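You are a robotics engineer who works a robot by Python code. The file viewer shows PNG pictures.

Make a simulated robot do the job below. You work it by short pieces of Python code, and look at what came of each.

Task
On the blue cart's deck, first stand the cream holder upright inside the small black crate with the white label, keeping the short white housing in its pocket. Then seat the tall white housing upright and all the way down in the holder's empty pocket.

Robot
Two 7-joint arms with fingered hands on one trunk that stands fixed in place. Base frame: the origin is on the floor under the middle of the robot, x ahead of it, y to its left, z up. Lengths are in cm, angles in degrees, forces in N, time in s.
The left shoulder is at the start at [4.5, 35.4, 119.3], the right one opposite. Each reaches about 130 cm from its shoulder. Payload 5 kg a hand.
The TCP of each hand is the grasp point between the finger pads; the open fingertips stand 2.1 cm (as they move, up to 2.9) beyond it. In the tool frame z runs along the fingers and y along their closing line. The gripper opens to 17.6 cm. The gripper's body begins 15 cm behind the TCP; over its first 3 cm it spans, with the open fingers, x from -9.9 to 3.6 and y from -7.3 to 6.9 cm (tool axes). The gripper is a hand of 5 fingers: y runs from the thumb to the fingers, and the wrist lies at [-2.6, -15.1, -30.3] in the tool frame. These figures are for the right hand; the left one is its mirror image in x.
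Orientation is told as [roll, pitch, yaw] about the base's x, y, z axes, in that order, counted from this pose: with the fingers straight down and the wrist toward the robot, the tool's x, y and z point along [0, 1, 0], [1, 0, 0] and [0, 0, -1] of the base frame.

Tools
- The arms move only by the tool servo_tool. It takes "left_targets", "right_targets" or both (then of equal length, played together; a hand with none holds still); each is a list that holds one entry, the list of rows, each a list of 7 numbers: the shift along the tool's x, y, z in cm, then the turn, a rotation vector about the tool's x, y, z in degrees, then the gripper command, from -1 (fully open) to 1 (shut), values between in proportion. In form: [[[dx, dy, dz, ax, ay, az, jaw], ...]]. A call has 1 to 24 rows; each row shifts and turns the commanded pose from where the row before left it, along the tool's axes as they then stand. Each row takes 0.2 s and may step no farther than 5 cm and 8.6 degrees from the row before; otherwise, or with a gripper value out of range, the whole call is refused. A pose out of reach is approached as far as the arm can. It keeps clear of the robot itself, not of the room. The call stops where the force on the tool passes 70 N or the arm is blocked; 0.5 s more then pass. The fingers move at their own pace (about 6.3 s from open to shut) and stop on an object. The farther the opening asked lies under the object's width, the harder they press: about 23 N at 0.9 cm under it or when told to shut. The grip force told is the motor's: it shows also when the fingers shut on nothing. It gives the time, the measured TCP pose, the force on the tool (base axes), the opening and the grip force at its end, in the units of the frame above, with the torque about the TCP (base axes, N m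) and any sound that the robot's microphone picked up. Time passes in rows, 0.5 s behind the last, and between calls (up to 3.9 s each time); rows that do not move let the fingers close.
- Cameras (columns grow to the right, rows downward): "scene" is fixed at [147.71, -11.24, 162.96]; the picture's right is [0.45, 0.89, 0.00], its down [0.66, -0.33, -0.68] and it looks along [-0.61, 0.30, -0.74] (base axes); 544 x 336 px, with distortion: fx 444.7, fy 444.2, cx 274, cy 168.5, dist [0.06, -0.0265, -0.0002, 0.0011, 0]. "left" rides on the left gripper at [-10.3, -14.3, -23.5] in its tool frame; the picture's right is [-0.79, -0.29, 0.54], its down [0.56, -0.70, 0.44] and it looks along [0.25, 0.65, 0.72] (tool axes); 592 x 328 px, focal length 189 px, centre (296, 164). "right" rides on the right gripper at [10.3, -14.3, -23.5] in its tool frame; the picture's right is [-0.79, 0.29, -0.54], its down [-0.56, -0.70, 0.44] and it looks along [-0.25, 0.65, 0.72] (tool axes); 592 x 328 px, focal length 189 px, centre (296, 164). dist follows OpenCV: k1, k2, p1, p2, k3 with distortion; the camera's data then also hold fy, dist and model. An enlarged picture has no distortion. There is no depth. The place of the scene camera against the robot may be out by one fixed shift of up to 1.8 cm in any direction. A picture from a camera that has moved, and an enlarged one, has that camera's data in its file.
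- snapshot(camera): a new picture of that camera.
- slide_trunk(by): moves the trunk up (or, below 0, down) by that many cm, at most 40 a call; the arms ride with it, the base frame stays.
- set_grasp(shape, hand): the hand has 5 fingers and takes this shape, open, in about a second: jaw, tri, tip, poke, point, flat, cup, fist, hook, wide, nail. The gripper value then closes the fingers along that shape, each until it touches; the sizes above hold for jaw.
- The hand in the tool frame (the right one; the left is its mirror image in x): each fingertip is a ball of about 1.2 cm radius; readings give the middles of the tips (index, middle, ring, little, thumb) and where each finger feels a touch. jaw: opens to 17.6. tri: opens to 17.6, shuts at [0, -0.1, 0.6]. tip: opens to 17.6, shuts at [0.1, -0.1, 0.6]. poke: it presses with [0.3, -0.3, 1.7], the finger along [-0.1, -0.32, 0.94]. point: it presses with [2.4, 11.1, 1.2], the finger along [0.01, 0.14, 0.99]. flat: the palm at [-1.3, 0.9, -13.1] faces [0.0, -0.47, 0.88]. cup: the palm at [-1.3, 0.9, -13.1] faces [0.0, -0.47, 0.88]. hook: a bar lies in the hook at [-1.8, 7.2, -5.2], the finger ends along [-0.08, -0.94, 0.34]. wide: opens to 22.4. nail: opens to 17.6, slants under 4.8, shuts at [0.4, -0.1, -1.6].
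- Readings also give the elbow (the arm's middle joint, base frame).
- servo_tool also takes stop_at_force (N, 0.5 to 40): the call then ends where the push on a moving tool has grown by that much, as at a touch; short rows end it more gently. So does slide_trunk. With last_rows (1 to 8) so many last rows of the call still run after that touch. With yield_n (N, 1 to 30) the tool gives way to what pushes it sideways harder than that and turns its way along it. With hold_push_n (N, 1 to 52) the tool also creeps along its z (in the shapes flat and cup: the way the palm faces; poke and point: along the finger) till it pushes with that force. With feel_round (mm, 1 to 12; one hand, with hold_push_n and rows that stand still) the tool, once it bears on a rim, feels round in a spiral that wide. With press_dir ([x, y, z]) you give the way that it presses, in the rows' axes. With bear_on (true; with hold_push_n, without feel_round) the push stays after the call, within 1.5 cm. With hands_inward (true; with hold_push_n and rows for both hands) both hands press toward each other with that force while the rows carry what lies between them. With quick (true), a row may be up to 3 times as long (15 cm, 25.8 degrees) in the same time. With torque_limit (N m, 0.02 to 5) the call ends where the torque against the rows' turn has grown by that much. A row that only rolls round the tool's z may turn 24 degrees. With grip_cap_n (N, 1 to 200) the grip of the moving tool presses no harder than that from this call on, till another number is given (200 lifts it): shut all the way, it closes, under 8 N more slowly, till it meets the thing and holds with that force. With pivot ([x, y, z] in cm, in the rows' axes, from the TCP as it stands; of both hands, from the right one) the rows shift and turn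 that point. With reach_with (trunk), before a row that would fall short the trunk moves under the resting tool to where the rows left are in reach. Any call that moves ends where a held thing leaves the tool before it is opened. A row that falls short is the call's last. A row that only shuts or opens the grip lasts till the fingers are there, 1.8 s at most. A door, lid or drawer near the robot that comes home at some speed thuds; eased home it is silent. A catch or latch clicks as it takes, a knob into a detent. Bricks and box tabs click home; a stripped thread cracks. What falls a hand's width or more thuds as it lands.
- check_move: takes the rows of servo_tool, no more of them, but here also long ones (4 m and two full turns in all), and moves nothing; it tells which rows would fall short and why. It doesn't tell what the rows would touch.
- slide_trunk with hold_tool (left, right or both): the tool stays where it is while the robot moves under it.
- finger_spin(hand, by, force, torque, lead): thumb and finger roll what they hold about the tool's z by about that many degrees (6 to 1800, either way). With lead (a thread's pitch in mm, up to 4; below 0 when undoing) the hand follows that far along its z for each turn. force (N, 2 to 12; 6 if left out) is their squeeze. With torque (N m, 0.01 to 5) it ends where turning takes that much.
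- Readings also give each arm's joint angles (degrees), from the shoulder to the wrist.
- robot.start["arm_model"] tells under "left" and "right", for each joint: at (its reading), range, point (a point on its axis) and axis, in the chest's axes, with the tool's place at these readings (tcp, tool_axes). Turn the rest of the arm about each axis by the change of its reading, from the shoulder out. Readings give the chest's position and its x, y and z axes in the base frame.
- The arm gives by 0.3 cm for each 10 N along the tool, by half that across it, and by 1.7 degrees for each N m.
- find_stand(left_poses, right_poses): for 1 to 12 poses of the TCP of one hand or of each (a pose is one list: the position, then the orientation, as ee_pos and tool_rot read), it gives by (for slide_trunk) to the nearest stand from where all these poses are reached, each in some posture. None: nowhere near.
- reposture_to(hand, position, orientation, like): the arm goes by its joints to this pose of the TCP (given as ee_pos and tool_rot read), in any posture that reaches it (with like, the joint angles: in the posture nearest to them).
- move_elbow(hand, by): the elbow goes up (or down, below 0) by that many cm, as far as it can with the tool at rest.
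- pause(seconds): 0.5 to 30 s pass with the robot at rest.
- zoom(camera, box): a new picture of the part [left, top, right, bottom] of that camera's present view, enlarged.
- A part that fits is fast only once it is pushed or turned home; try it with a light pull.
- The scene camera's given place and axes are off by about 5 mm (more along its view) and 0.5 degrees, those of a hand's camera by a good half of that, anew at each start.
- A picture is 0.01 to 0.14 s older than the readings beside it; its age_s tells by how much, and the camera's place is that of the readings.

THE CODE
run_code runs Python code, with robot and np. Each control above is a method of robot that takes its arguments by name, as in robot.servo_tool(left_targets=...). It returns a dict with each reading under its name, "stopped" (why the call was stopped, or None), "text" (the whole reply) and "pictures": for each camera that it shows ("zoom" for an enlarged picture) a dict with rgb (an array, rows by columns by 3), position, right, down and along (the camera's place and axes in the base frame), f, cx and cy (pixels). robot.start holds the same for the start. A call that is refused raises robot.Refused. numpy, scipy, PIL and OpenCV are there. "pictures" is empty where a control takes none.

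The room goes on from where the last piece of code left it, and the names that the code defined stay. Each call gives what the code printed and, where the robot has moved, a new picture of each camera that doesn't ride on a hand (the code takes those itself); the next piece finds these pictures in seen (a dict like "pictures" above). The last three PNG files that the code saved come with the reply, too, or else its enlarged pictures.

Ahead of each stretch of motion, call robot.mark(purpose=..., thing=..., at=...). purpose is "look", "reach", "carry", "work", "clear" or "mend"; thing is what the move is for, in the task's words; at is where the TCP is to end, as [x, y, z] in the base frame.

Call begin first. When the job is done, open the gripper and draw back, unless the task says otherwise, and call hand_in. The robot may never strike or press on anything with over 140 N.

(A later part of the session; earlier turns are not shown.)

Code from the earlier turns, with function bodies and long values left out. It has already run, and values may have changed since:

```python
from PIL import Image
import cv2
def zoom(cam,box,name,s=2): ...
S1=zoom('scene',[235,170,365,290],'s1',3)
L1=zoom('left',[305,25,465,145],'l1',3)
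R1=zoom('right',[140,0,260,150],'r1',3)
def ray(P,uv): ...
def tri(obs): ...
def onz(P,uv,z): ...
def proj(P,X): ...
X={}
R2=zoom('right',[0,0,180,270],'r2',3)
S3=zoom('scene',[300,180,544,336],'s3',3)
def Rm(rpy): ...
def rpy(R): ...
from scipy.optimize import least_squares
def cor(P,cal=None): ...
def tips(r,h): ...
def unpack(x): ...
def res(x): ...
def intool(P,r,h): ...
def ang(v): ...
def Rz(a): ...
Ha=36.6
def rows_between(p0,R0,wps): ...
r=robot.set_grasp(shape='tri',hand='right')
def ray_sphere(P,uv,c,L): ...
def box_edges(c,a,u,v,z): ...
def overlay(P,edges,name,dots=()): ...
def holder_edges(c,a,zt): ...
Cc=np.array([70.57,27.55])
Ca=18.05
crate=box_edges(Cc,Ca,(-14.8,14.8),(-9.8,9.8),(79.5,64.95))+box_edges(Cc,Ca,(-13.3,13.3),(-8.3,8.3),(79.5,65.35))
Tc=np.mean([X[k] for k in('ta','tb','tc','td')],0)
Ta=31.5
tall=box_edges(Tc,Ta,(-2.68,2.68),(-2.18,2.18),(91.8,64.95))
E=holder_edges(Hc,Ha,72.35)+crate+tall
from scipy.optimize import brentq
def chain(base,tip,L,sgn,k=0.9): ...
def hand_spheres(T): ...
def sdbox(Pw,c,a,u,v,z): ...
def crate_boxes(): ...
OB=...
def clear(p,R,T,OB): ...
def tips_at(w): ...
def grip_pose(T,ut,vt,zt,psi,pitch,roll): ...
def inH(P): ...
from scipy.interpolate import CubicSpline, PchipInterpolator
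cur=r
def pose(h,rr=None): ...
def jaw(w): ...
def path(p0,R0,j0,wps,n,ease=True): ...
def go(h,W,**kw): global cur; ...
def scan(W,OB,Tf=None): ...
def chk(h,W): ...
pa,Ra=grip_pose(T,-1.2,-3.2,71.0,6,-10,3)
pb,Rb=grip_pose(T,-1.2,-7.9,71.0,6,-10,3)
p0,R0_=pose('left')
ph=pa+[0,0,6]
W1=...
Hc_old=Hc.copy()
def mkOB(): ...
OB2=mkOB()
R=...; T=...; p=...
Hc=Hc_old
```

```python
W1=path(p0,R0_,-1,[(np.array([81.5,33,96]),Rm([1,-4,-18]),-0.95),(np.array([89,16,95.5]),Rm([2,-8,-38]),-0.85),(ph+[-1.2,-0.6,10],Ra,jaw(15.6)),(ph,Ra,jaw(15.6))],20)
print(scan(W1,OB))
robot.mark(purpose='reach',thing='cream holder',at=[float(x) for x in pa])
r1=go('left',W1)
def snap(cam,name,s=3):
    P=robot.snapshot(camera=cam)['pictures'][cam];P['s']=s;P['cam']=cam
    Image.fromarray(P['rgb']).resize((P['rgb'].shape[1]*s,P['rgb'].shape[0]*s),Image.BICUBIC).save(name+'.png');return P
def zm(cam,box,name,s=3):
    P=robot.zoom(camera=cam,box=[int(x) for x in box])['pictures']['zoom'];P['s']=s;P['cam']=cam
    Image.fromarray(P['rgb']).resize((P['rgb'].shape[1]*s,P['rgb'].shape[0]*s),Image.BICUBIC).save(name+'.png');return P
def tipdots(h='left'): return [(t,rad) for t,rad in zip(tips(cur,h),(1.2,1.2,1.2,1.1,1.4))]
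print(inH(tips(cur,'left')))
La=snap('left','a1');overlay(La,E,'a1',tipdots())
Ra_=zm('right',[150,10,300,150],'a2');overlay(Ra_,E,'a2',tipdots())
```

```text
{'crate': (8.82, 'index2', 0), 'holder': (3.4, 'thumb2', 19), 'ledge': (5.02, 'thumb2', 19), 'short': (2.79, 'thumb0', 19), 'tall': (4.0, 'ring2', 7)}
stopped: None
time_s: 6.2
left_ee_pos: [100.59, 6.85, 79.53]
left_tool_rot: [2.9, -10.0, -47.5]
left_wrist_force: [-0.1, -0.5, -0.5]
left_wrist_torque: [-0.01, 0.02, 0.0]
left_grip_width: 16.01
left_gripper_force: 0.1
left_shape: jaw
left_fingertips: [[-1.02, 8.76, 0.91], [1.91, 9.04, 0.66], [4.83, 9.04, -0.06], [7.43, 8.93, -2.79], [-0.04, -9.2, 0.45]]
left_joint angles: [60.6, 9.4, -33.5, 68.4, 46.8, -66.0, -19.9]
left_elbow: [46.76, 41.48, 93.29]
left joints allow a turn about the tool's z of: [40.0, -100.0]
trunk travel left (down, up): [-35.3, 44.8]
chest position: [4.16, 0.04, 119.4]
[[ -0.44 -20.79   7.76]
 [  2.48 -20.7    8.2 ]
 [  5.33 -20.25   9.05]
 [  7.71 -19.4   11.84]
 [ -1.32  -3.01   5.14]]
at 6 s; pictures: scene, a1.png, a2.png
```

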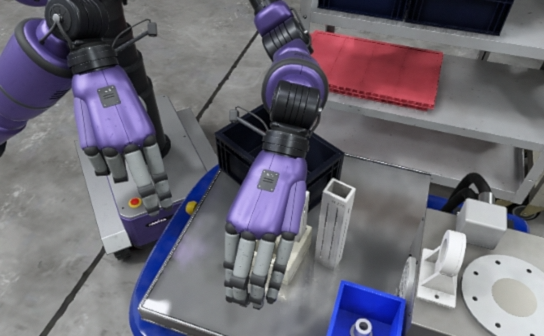

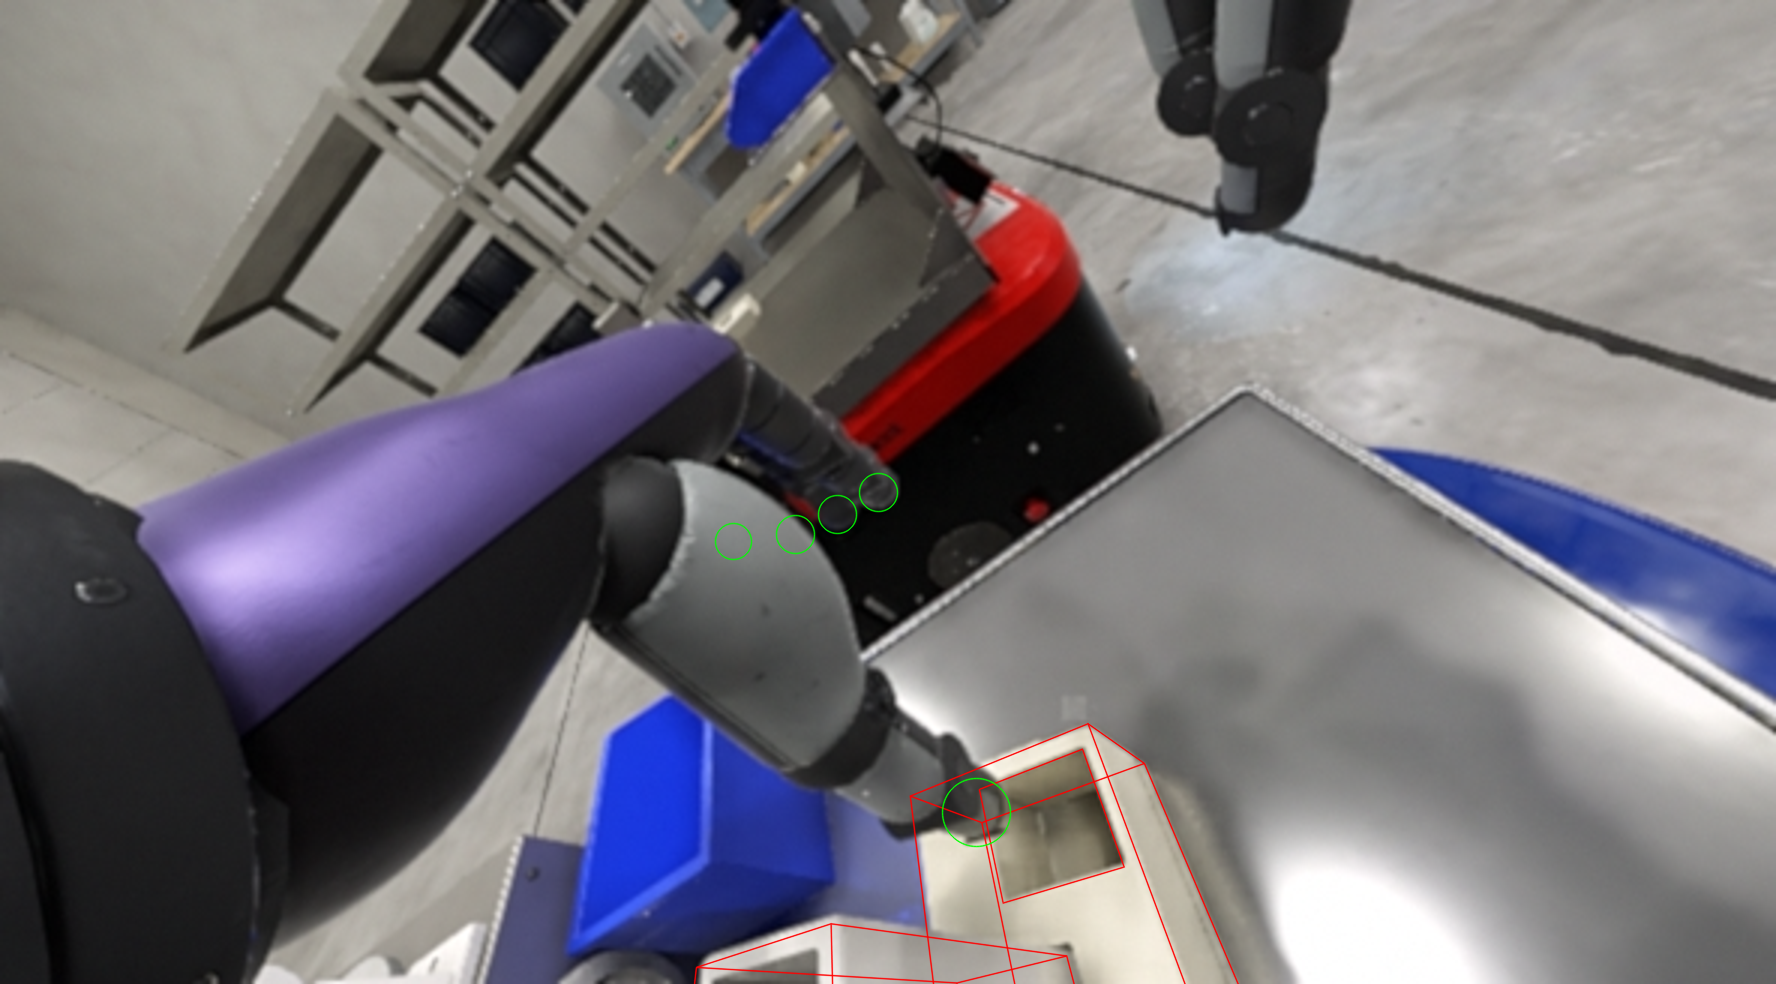

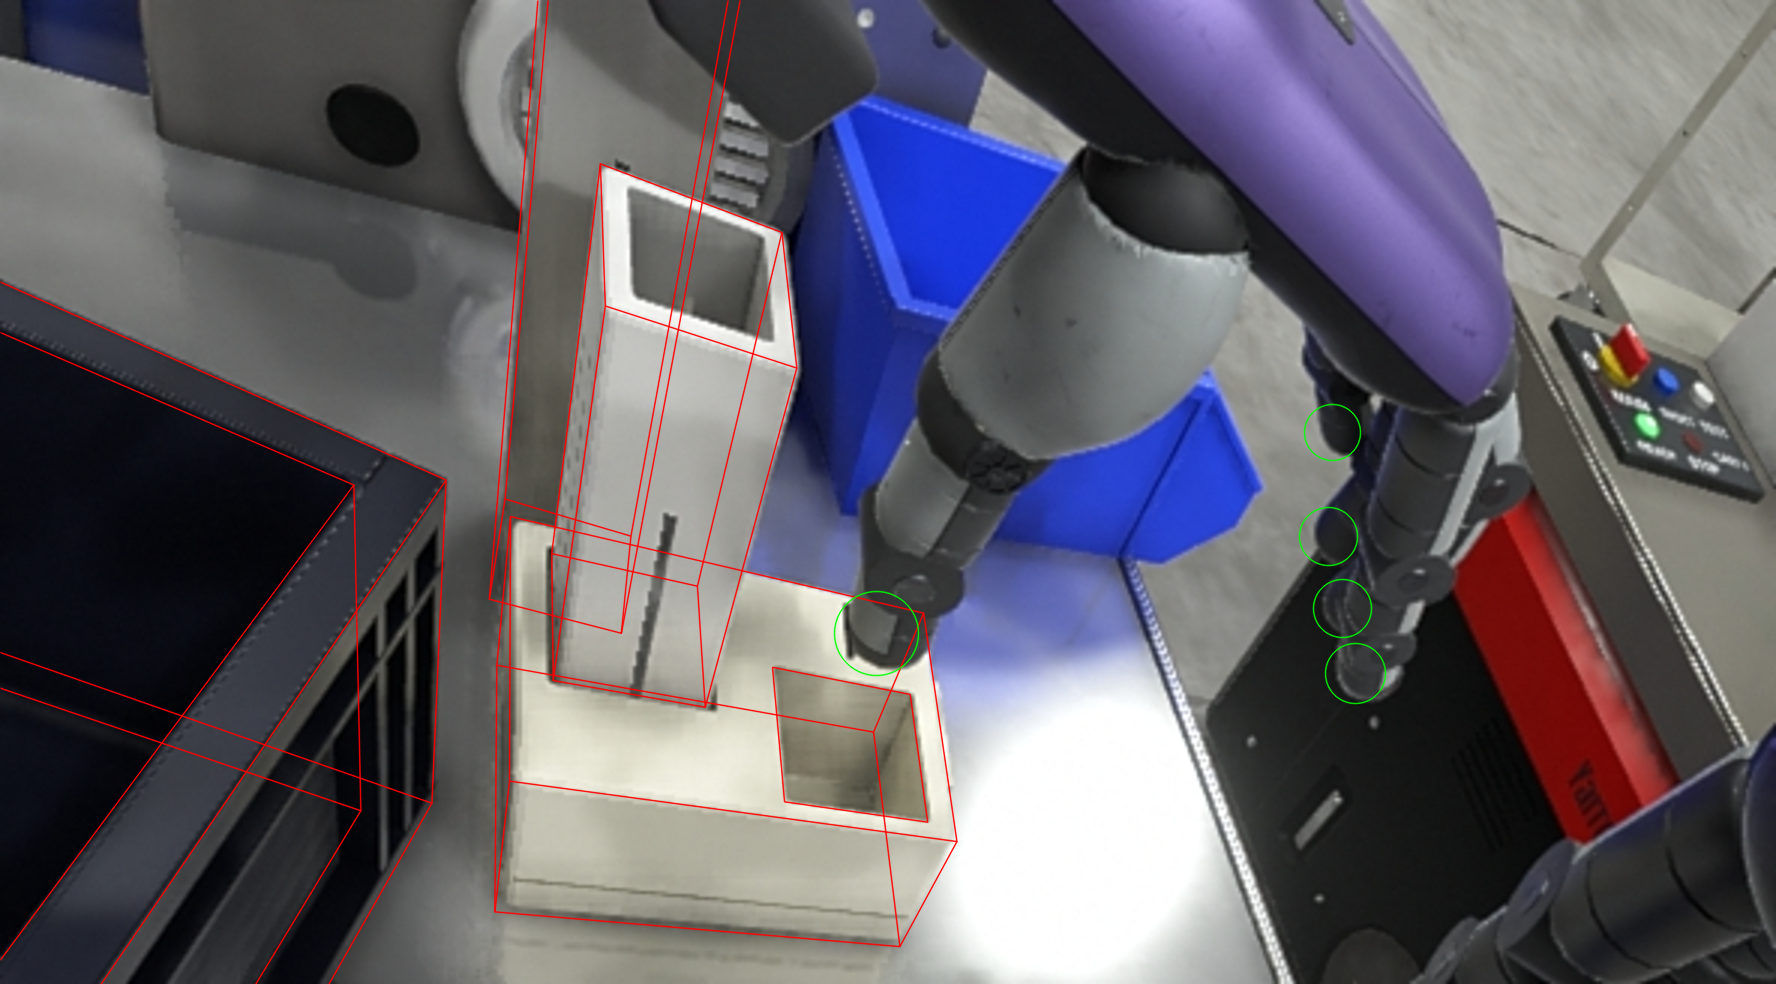

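```python
p,R=pose('left');th=inH(tips(cur,'left'))[4]
def dH(d): return Rz(Ha)@np.array(d,float)
j=jaw(15.6)
q1=p+dH(np.array([-1.1,-3.4,-0.9])-th);q1b=p+dH(np.array([-1.1,-4.1,-1.2])-th);q2=p+dH(np.array([-1.1,-7.7,-1.2])-th)
robot.mark(purpose='work',thing='cream holder',at=[float(x) for x in q2])
r2=go('left',path(p,R,j,[(q1,R,j),(q1b,R,j),(q2,R,j)],20),stop_at_force=12)
print(inH(tips(cur,'left')))
E=holder_edges(Hc+dH([0,-3.5,0]),Ha,72.35)+crate+tall
Lb=zm('left',[220,170,460,328],'a1');overlay(Lb,E,'a1',tipdots())
Rb_=zm('right',[150,10,300,160],'a2');overlay(Rb_,E,'a2',tipdots())
```

```text
stopped: None
time_s: 11.3
left_ee_pos: [103.59, 3.19, 73.21]
left_tool_rot: [2.9, -9.8, -47.5]
left_wrist_force: [0.0, 1.4, 1.1]
left_wrist_torque: [0.02, 0.03, -0.02]
left_grip_width: 15.9
left_gripper_force: 0.1
left_shape: jaw
left_fingertips: [[-1.07, 8.44, 1.1], [1.91, 9.04, 0.66], [4.83, 9.04, -0.06], [7.43, 8.93, -2.79], [-0.04, -9.2, 0.45]]
left_touch: [-, -, -, -, [-0.14, -7.9, 0.66]]
left_joint angles: [61.8, 4.1, -34.5, 55.9, 46.4, -58.5, -25.0]
left_elbow: [47.79, 37.05, 93.93]
left joints allow a turn about the tool's z of: [20.0, -80.0]
trunk travel left (down, up): [-35.3, 44.8]
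chest position: [4.15, 0.05, 119.4]
[[ -0.28 -25.24   1.16]
 [  2.71 -25.43   1.84]
 [  5.55 -24.98   2.7 ]
 [  7.94 -24.14   5.5 ]
 [ -1.09  -7.73  -1.15]]
at 11 s; pictures: scene, a1.png, a2.png
```

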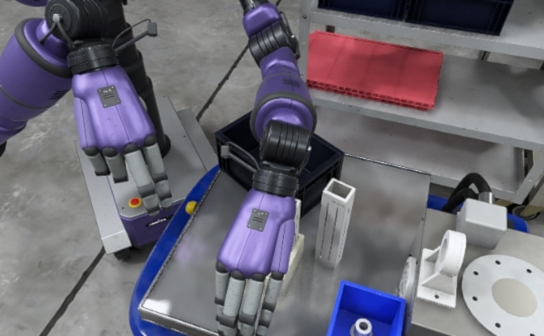

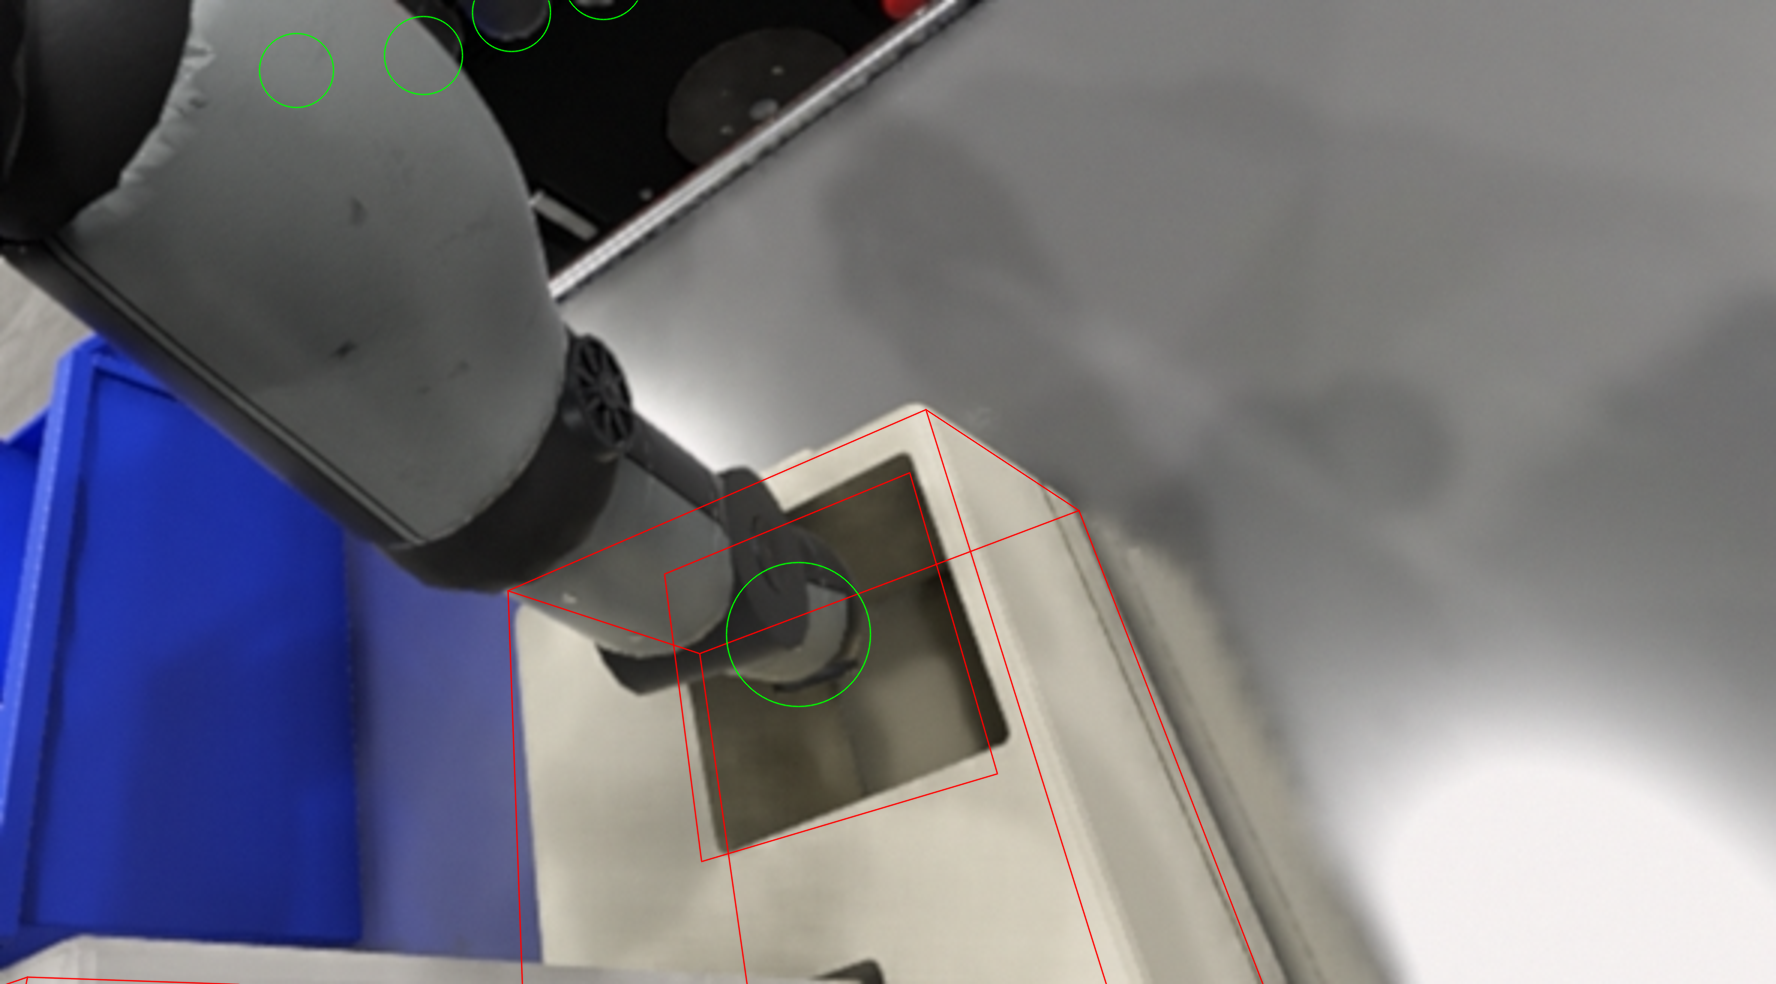

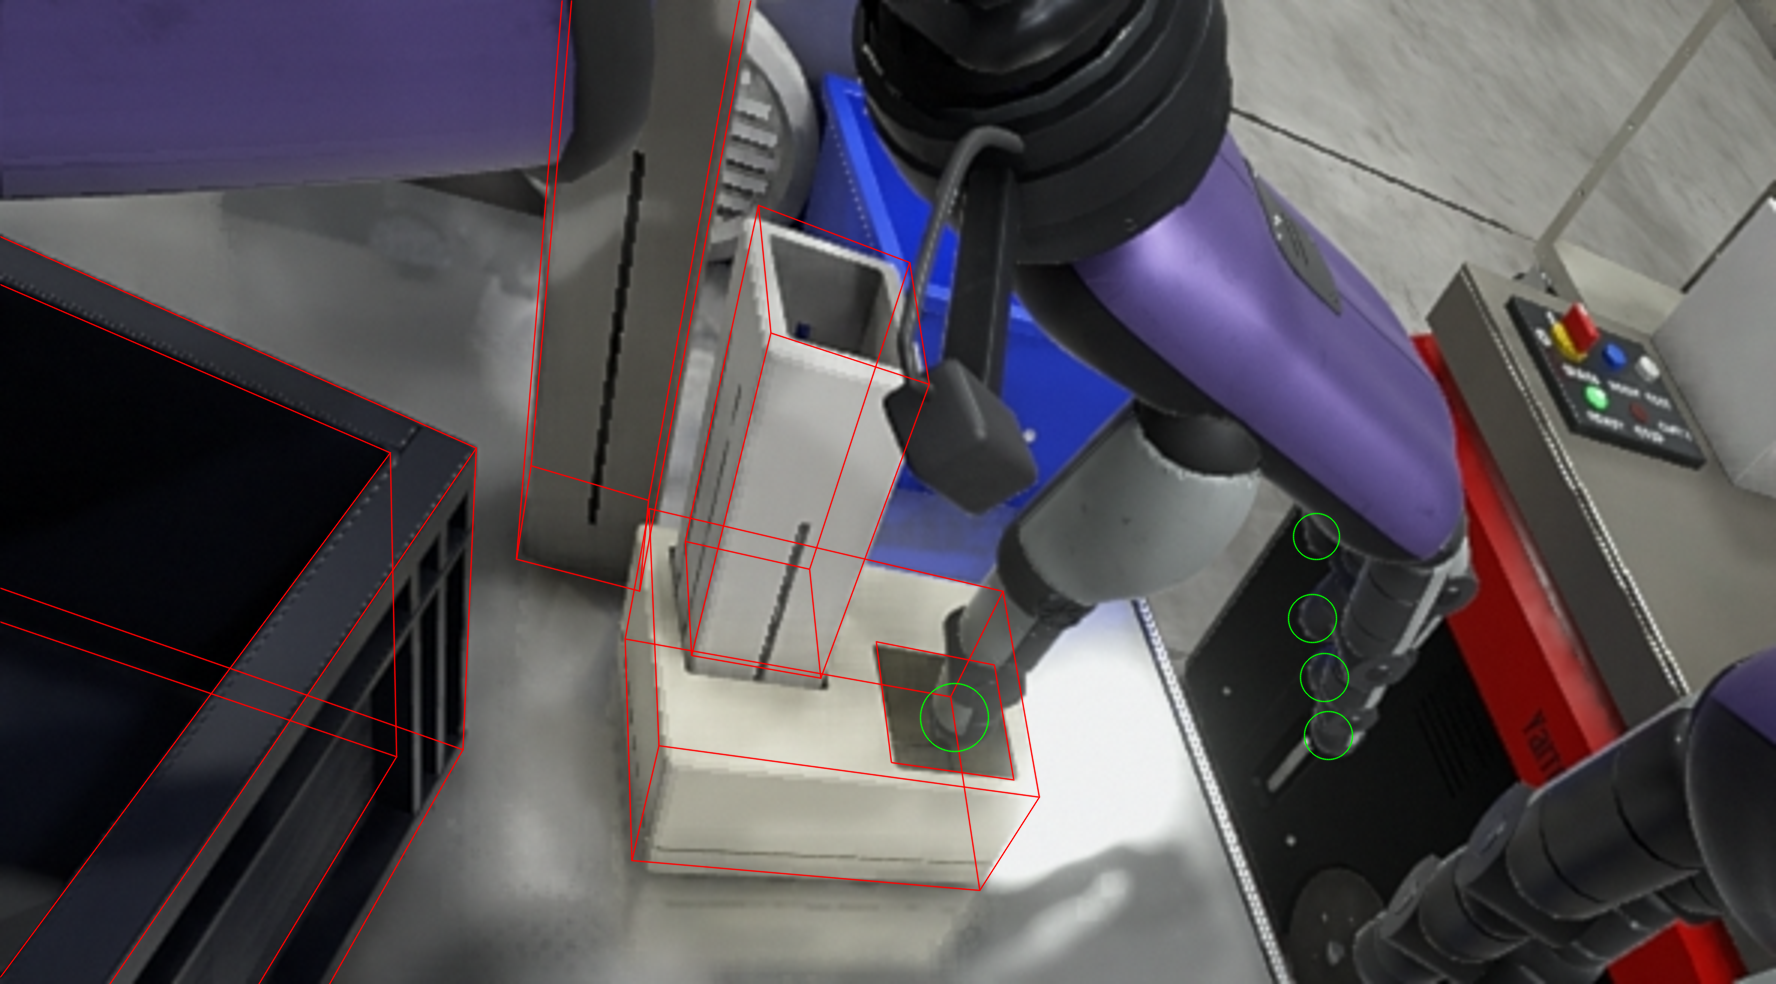

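```python
HM={'A':(-5.25,6.65,0),'B':(5.25,6.65,0),'C':(5.25,-6.68,0),'D':(-5.25,-6.68,0),'pA':(-4.7,-1.01,0),'pB':(1.06,-1.01,0),'pC':(1.06,-5.77,0),'pD':(-4.7,-5.77,0),'qd':(-1.45,1.01,0),'qa':(-1.45,5.77,0),'qb':(4.29,5.77,0),'qc':(4.29,1.01,0),
    'sa':(-0.67,5.02,13.85),'sb':(3.54,5.02,13.85),'sc':(3.54,1.85,13.85),'sd':(-0.67,1.85,13.85),'Ab':(-5.25,6.65,-7.35),'Bb':(5.25,6.65,-7.35),'Cb':(5.25,-6.68,-7.35),'Db':(-5.25,-6.68,-7.35)}
def fit_flat(obs,x0,M=HM,zs=0.1):
    def f(x): return np.concatenate([(proj(cor(P),x[:3]+Rz(x[3])@np.array(M[k]))-uv)/3 for P,k,uv in obs]+[[(x[2]-x0[2])/zs]])
    s=least_squares(f,x0);print('res px',(s.fun[:-1]*3).round(0));return s.x
oL=[(Lb,'pD',(910,452)),(Lb,'pA',(1011,742)),(Lb,'pB',(720,855)),(Lb,'D',(921,401)),(Lb,'qd',(879,958))]
oR=[(Rb_,'pB',(876,644)),(Rb_,'pA',(898,768)),(Rb_,'qd',(828,690)),(Rb_,'qa',(686,672)),(Rb_,'B',(638,523))]
x0=np.r_[(Hc+dH([0,-3.5,0]))[:2],72.35,Ha]
print(fit_flat(oL,x0),fit_flat(oR,x0))
x=fit_flat(oL+oR,x0);print(x)
Hc=x[:3].copy();Ha=x[3];OB=mkOB()
Tn=np.array(cur['left_fingertips'])
print(inH(tips(cur,'left')))
p,R=pose('left')
g=[grip_pose(Tn,-1.5,-3.7,0.8,2,-9,3),grip_pose(Tn,-3.3,-2.3,3.3,2,-6,3.5),grip_pose(Tn,-4.4,1.5,3.8,1,-2,5),grip_pose(Tn,-4.2,6.3,3.6,0,2,6),grip_pose(Tn,-2.0,8.8,2.6,0,5,6.5)]
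W2=path(p,R,j,[(a,b,j) for a,b in g],16)
OBx={k:v for k,v in OB.items() if k!='holder'}
print(scan(W2,OBx,Tn),scan(W2[5:],{'h':OB['holder']},Tn));chk('left',W2)
pg,Rg=grip_pose(Tn,-1.8,8.7,70.7,0,5,6.5);print(pg,rpy(Rg),inH(Tn@Rg.T+pg))
for o,l in clear(pg,Rg,Tn,OB).items(): print('   ',o,l[:3])
print('wrist',pg+Rg@np.array([2.6,-15.1,-30.3]),'now',p+R@np.array([2.6,-15.1,-30.3]))
```

```text
res px [ 1.  2.  0. -0.  1. -2. -2. -4. -0.  3.]
res px [-3.  1. -0. -1.  0.  0.  1.  1.  1. -1.]
[95.56 13.52 72.3  39.61] [95.57 13.76 72.37 40.31]
res px [-0.  3. -0.  2. -1.  1. -3. -4. -1.  7.  1.  5.  3.  3.  4.  4.  5.  4.  7.  2.]
[95.51 13.55 72.41 39.66]
[[ -0.98 -21.68   1.16]
 [  2.   -22.03   1.84]
 [  4.87 -21.74   2.7 ]
 [  7.29 -21.02   5.5 ]
 [ -0.85  -4.15  -1.15]]
{'crate': (1.62, 'cuff', 2), 'ledge': (0.27, 'thumb0', 1), 'short': (-2.48, 'cuff', 2), 'tall': (3.98, 'cuff', 2)} {'h': (13.57, 'cuff', 0)}
max step 12.092233972145863 6.017346233857097
left hand would fall short: row 3, 4, 5, 6, 7, 8, 9, 10, 11, 12, 13, 14, 15, 16 (row 3: the arm is stretched; short by 2.2 cm and 0.0 degrees; the last pose is in reach with the trunk moved by -35.0 cm; with reach_with the robot looks for a place from which the rows are in reach)
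left fingertips at the last pose, as now bent (base frame): [[99.2, 4.8, 0.3], [101.8, 6.2, 0.9], [104.1, 7.8, 1.9], [105.9, 9.1, 5.0], [88.8, 18.9, 2.4]]
[94.43 12.   70.35] [  6.5    5.   -50.34] [[-2.75 -8.81 -3.95]
 [ 0.16 -9.47 -3.23]
 [ 2.98 -9.56 -2.19]
 [ 5.26 -9.72  0.82]
 [-1.8   8.7  -1.65]]
    crate [(2.57, 'thumb2'), (2.75, 'thumb1'), (4.12, 'thumb0')]
    holder [(0.29, 'index1'), (0.43, 'thumb2'), (0.44, 'index2')]
    ledge [(0.24, 'index1'), (0.24, 'index2'), (1.45, 'ring2')]
    short [(0.75, 'thumb0'), (0.76, 'thumb1'), (0.82, 'palm')]
    tall [(4.07, 'palm'), (5.6, 'cuff'), (9.74, 'thumb2')]
wrist [ 85.87  21.   101.95] now [ 90.83  18.69 100.59]
at 11 s; pictures: scene
```

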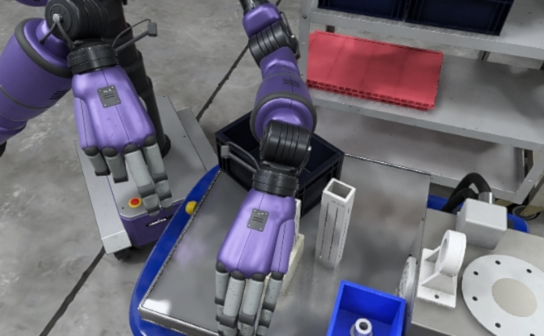

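```python
ZT=72.35
g=[grip_pose(Tn,-1.4,-3.7,ZT+1.5,2,-9,3),grip_pose(Tn,-3.4,-2.3,ZT+3.5,2,-6,3.5),grip_pose(Tn,-4.4,1.5,ZT+3.8,1,-2,5),grip_pose(Tn,-4.2,6.3,ZT+3.6,0,2,6),grip_pose(Tn,-2.0,8.8,ZT+2.6,0,5,6.5)]
W2=path(p,R,j,[(a,b,j) for a,b in g],16)
print(scan(W2,OBx,Tn),scan(W2[5:],{'h':OB['holder']},Tn));chk('left',W2)
for a,b,_ in W2: print(a,inH(a+b@Tn[4]))
```

```text
{'crate': (2.55, 'thumb2', 15), 'ledge': (0.62, 'index2', 15), 'short': (0.97, 'thumb0', 15), 'tall': (5.39, 'palm', 15)} {'h': (0.81, 'index2', 10)}
max step 1.5297463904779987 1.6370295825423107
every row is in reach
left fingertips at the last pose, as now bent (base frame): [[98.8, 5.1, 72.7], [101.4, 6.4, 73.3], [103.7, 8.1, 74.3], [105.5, 9.4, 77.4], [88.4, 19.1, 74.7]]
[103.56   3.18  73.57] [-0.86 -4.14 -0.79]
[103.41   3.16  74.34] [-0.94 -4.05  0.  ]
[103.01   3.11  75.36] [-1.22 -3.82  1.09]
[102.23   3.    76.37] [-1.89 -3.38  2.24]
[100.97   2.84  77.15] [-2.96 -2.65  3.28]
[99.79  2.94 77.24] [-3.79 -1.78  3.6 ]
[98.62  3.64 77.13] [-4.18 -0.46  3.72]
[97.51  4.61 76.98] [-4.35  1.01  3.78]
[96.46  5.51 76.81] [-4.52  2.39  3.82]
[95.33  6.52 76.61] [-4.68  3.91  3.8 ]
[94.43  7.62 76.35] [-4.62  5.33  3.72]
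[94.13  8.76 76.04] [-4.11  6.41  3.58]
[94.13  9.97 75.57] [-3.33  7.34  3.29]
[94.16 10.98 75.09] [-2.66  8.09  2.96]
[94.2  11.65 74.75] [-2.21  8.58  2.71]
[94.22 11.95 74.6 ] [-2.   8.8  2.6]
at 11 s; pictures: scene
```

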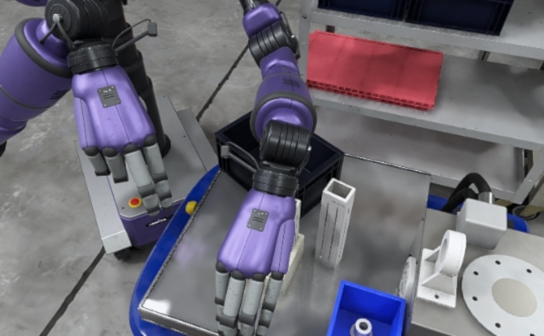

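```python
j2=jaw(16.6)
g=[grip_pose(Tn,-1.0,-3.75,ZT-0.6,3,-9.7,3),grip_pose(Tn,-1.5,-3.4,ZT+1.6,2.5,-9,3),grip_pose(Tn,-3.4,-2.3,ZT+3.5,2,-6,3.5),grip_pose(Tn,-4.4,1.5,ZT+3.8,1,-2,5),grip_pose(Tn,-4.2,6.2,ZT+3.6,0,2,6),grip_pose(Tn,-1.9,8.65,ZT+2.0,0,5,6.5)]
W2=path(p,R,j,[(a,b,jj) for (a,b),jj in zip(g,(j,j,j,j2,j2,j2))],15)
robot.mark(purpose='reach',thing='cream holder',at=[float(x) for x in pg])
r3=go('left',W2)
print(inH(tips(cur,'left')))
E=holder_edges(Hc,Ha,72.35)+crate+tall
Lc=zm('left',[220,110,460,328],'a1');overlay(Lc,E,'a1',tipdots())
Rc=zm('right',[150,10,300,160],'a2');overlay(Rc,E,'a2',tipdots())
Sc=zm('scene',[200,140,380,320],'a3');overlay(Sc,E,'a3',tipdots())
```

```text
stopped: None
time_s: 14.9
left_ee_pos: [94.38, 11.91, 73.81]
left_tool_rot: [6.8, 4.4, -50.2]
left_wrist_force: [0.6, -0.4, 0.1]
left_wrist_torque: [-0.01, 0.02, -0.01]
left_grip_width: 16.64
left_gripper_force: 0.1
left_shape: jaw
left_fingertips: [[-1.09, 9.5, 0.74], [1.92, 9.55, 0.72], [4.8, 9.62, 0.06], [7.52, 9.5, -3.0], [-0.03, -9.71, 0.52]]
left_joint angles: [59.6, 12.0, -38.4, 72.4, 43.4, -77.3, -19.1]
left_elbow: [45.95, 43.89, 92.72]
left joints allow a turn about the tool's z of: [50.0, -80.0]
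trunk travel left (down, up): [-35.3, 44.8]
chest position: [4.16, 0.05, 119.4]
[[ -2.88  -9.95  -0.13]
 [  0.1  -10.02   0.24]
 [  2.88 -10.16   1.23]
 [  5.22 -10.29   4.59]
 [ -1.9    9.18   1.69]]
at 15 s; pictures: scene, a1.png, a2.png, a3.png
```

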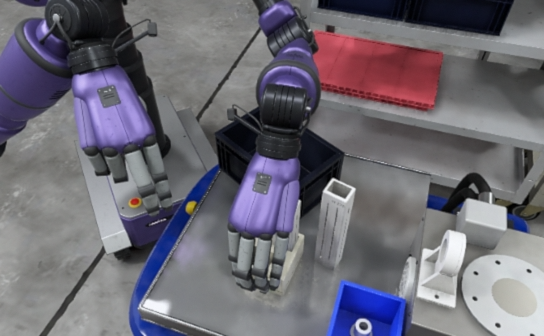

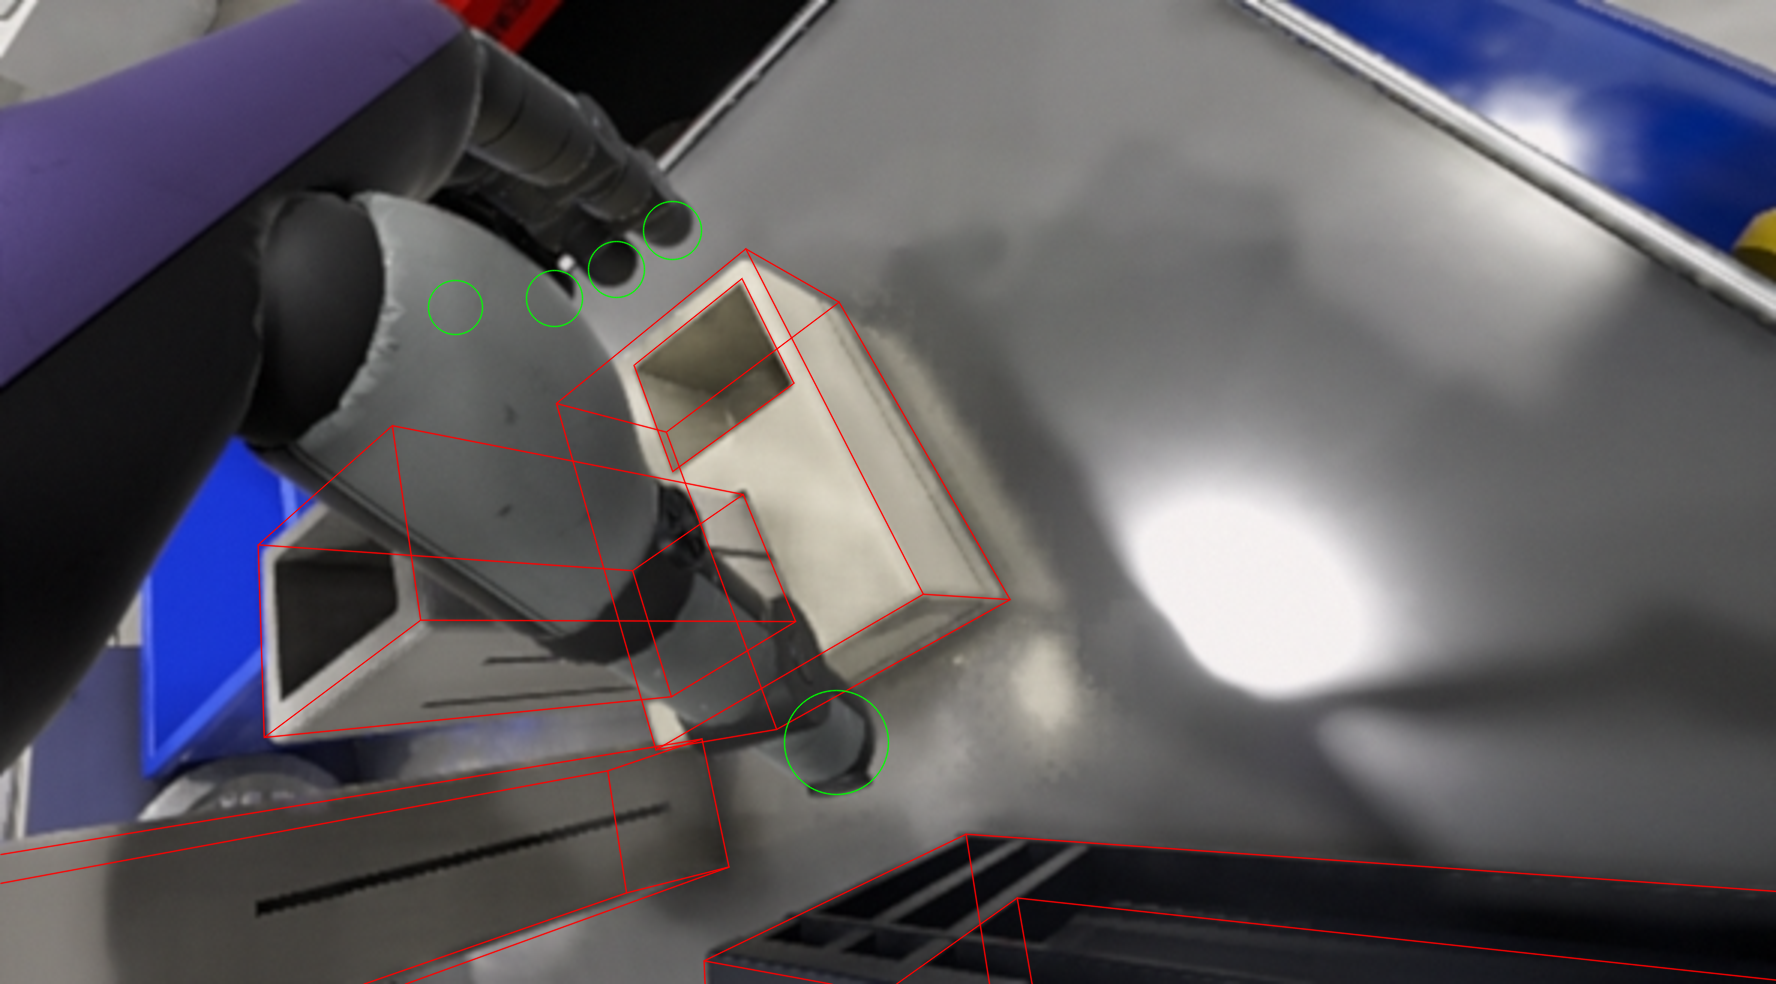

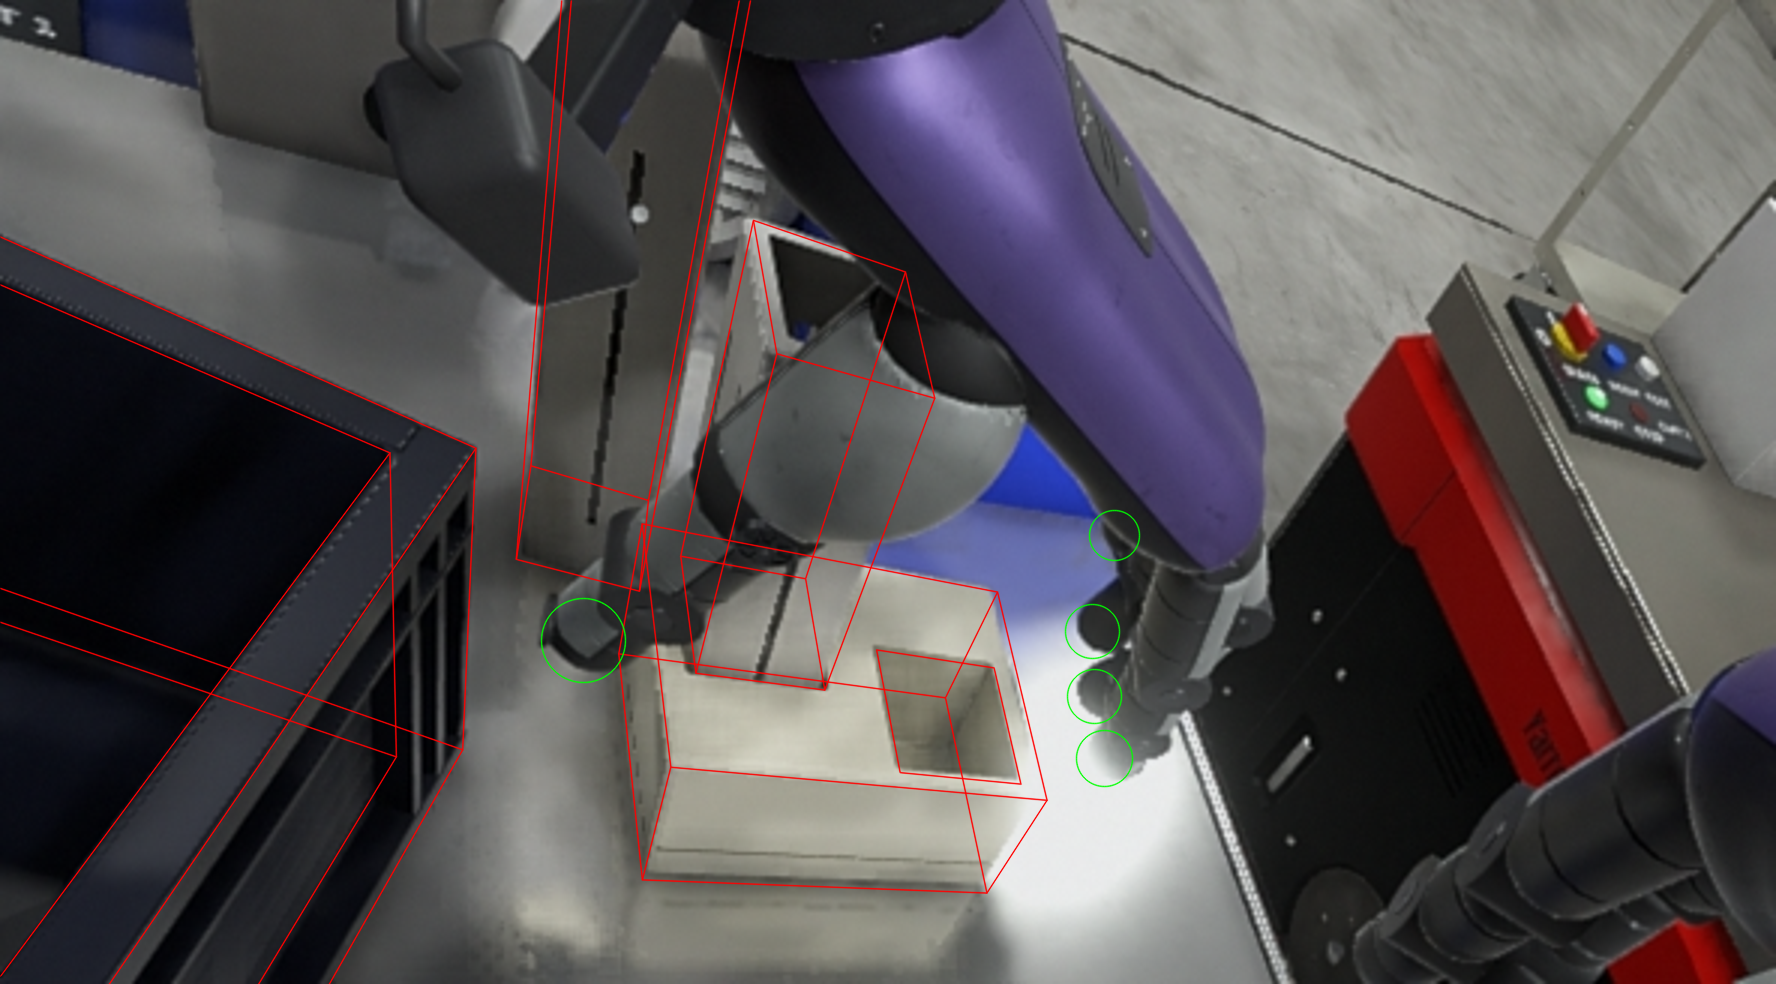

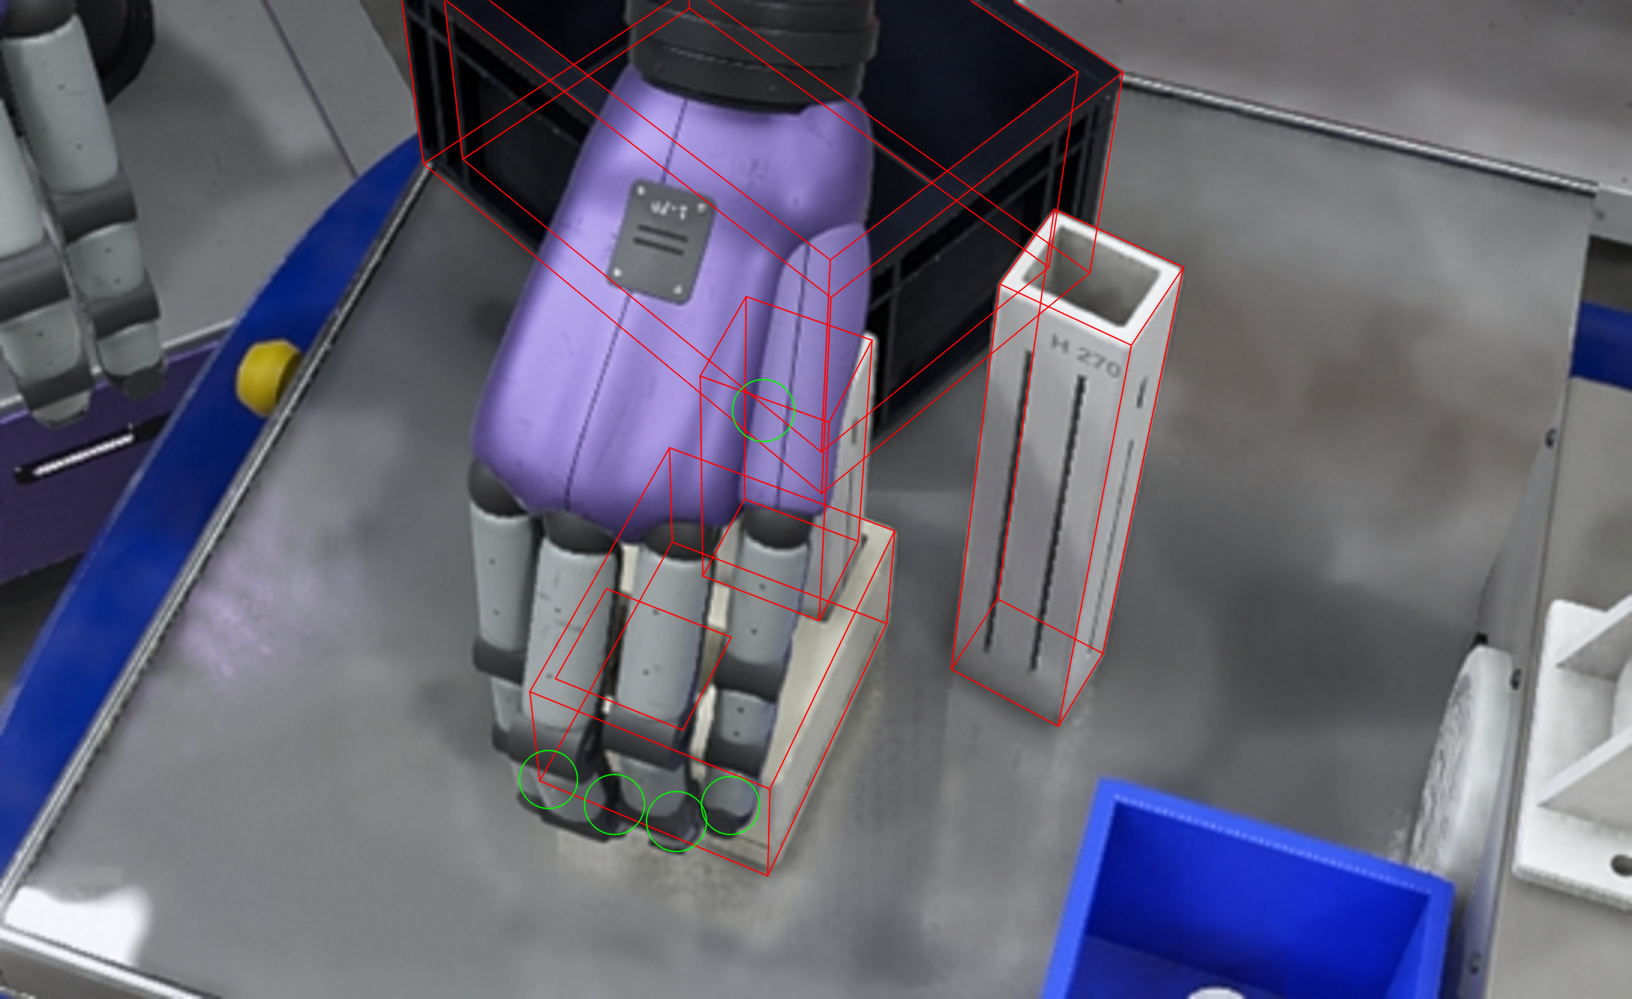

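```python
p,R=pose('left');Tn=np.array(cur['left_fingertips'])
pg,Rg=grip_pose(Tn,-1.8,9.55,ZT-1.85,0,4.5,6.8)
print(pg,clear(pg,Rg,Tn,OB)['short'])
r4=go('left',path(p,R,j2,[(pg,Rg,jaw(16.0))],8),stop_at_force=4)
print(inH(tips(cur,'left')))
if not r4['stopped']:
    p,R=pose('left')
    r5=go('left',[(p,R,jaw(12.0))]*3)
    print(inH(tips(cur,'left')))
Ld=zm('left',[220,110,460,328],'a1');overlay(Ld,E,'a1',tipdots())
Rd=zm('right',[150,10,300,160],'a2');overlay(Rd,E,'a2',tipdots())
```

```text
[94.21 12.25 70.26] [(0.49, 'palm'), (0.63, 'thumb0'), (0.63, 'thumb1'), (1.56, 'thumb2')]
stopped: None
time_s: 17.1
left_ee_pos: [94.35, 12.29, 70.24]
left_tool_rot: [6.4, 5.0, -50.4]
left_wrist_force: [-0.7, -0.3, 0.4]
left_wrist_torque: [-0.03, 0.01, -0.01]
left_grip_width: 16.08
left_gripper_force: 0.0
left_shape: jaw
left_fingertips: [[-1.1, 9.31, 0.7], [1.81, 9.33, 0.69], [4.8, 9.4, -0.03], [7.49, 9.11, -2.83], [0.05, -9.47, 0.55]]
left_joint angles: [58.3, 12.2, -39.6, 70.7, 43.5, -74.8, -19.9]
left_elbow: [45.34, 43.6, 91.79]
left joints allow a turn about the tool's z of: [50.0, -90.0]
trunk travel left (down, up): [-35.3, 44.8]
chest position: [4.17, 0.05, 119.37]
[[-2.72 -9.43 -3.74]
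 [ 0.17 -9.48 -3.41]
 [ 3.06 -9.65 -2.37]
 [ 5.43 -9.63  0.73]
 [-1.57  9.25 -1.82]]
stopped: None
time_s: 18.6
left_ee_pos: [94.36, 12.27, 70.22]
left_tool_rot: [6.4, 5.1, -50.5]
left_wrist_force: [0.6, -0.2, 0.4]
left_mean force: [-0.1, 0.36, -0.1]
left_wrist_torque: [0.15, -0.04, -0.1]
left_grip_width: 13.25
left_gripper_force: 22.7
left_shape: jaw
left_fingertips: [[-1.05, 7.83, 0.71], [1.86, 7.84, 0.66], [4.81, 7.63, -0.05], [7.47, 7.28, -2.21], [-0.11, -7.84, 0.59]]
left_touch: [[-1.09, 6.85, 0.84], [1.88, 6.67, 0.77], [4.81, 6.62, 0.08], -, [0.02, -6.76, 0.22]]
left_joint angles: [58.4, 12.2, -39.7, 70.6, 43.5, -74.8, -20.0]
left_elbow: [45.36, 43.53, 91.77]
left joints allow a turn about the tool's z of: [50.0, -90.0]
trunk travel left (down, up): [-35.3, 44.8]
chest position: [4.17, 0.05, 119.37]
[[-2.68 -7.97 -3.65]
 [ 0.2  -8.02 -3.27]
 [ 3.06 -7.92 -2.22]
 [ 5.46 -7.79  0.24]
 [-1.72  7.61 -2.03]]
at 19 s; pictures: scene, a1.png, a2.png
```

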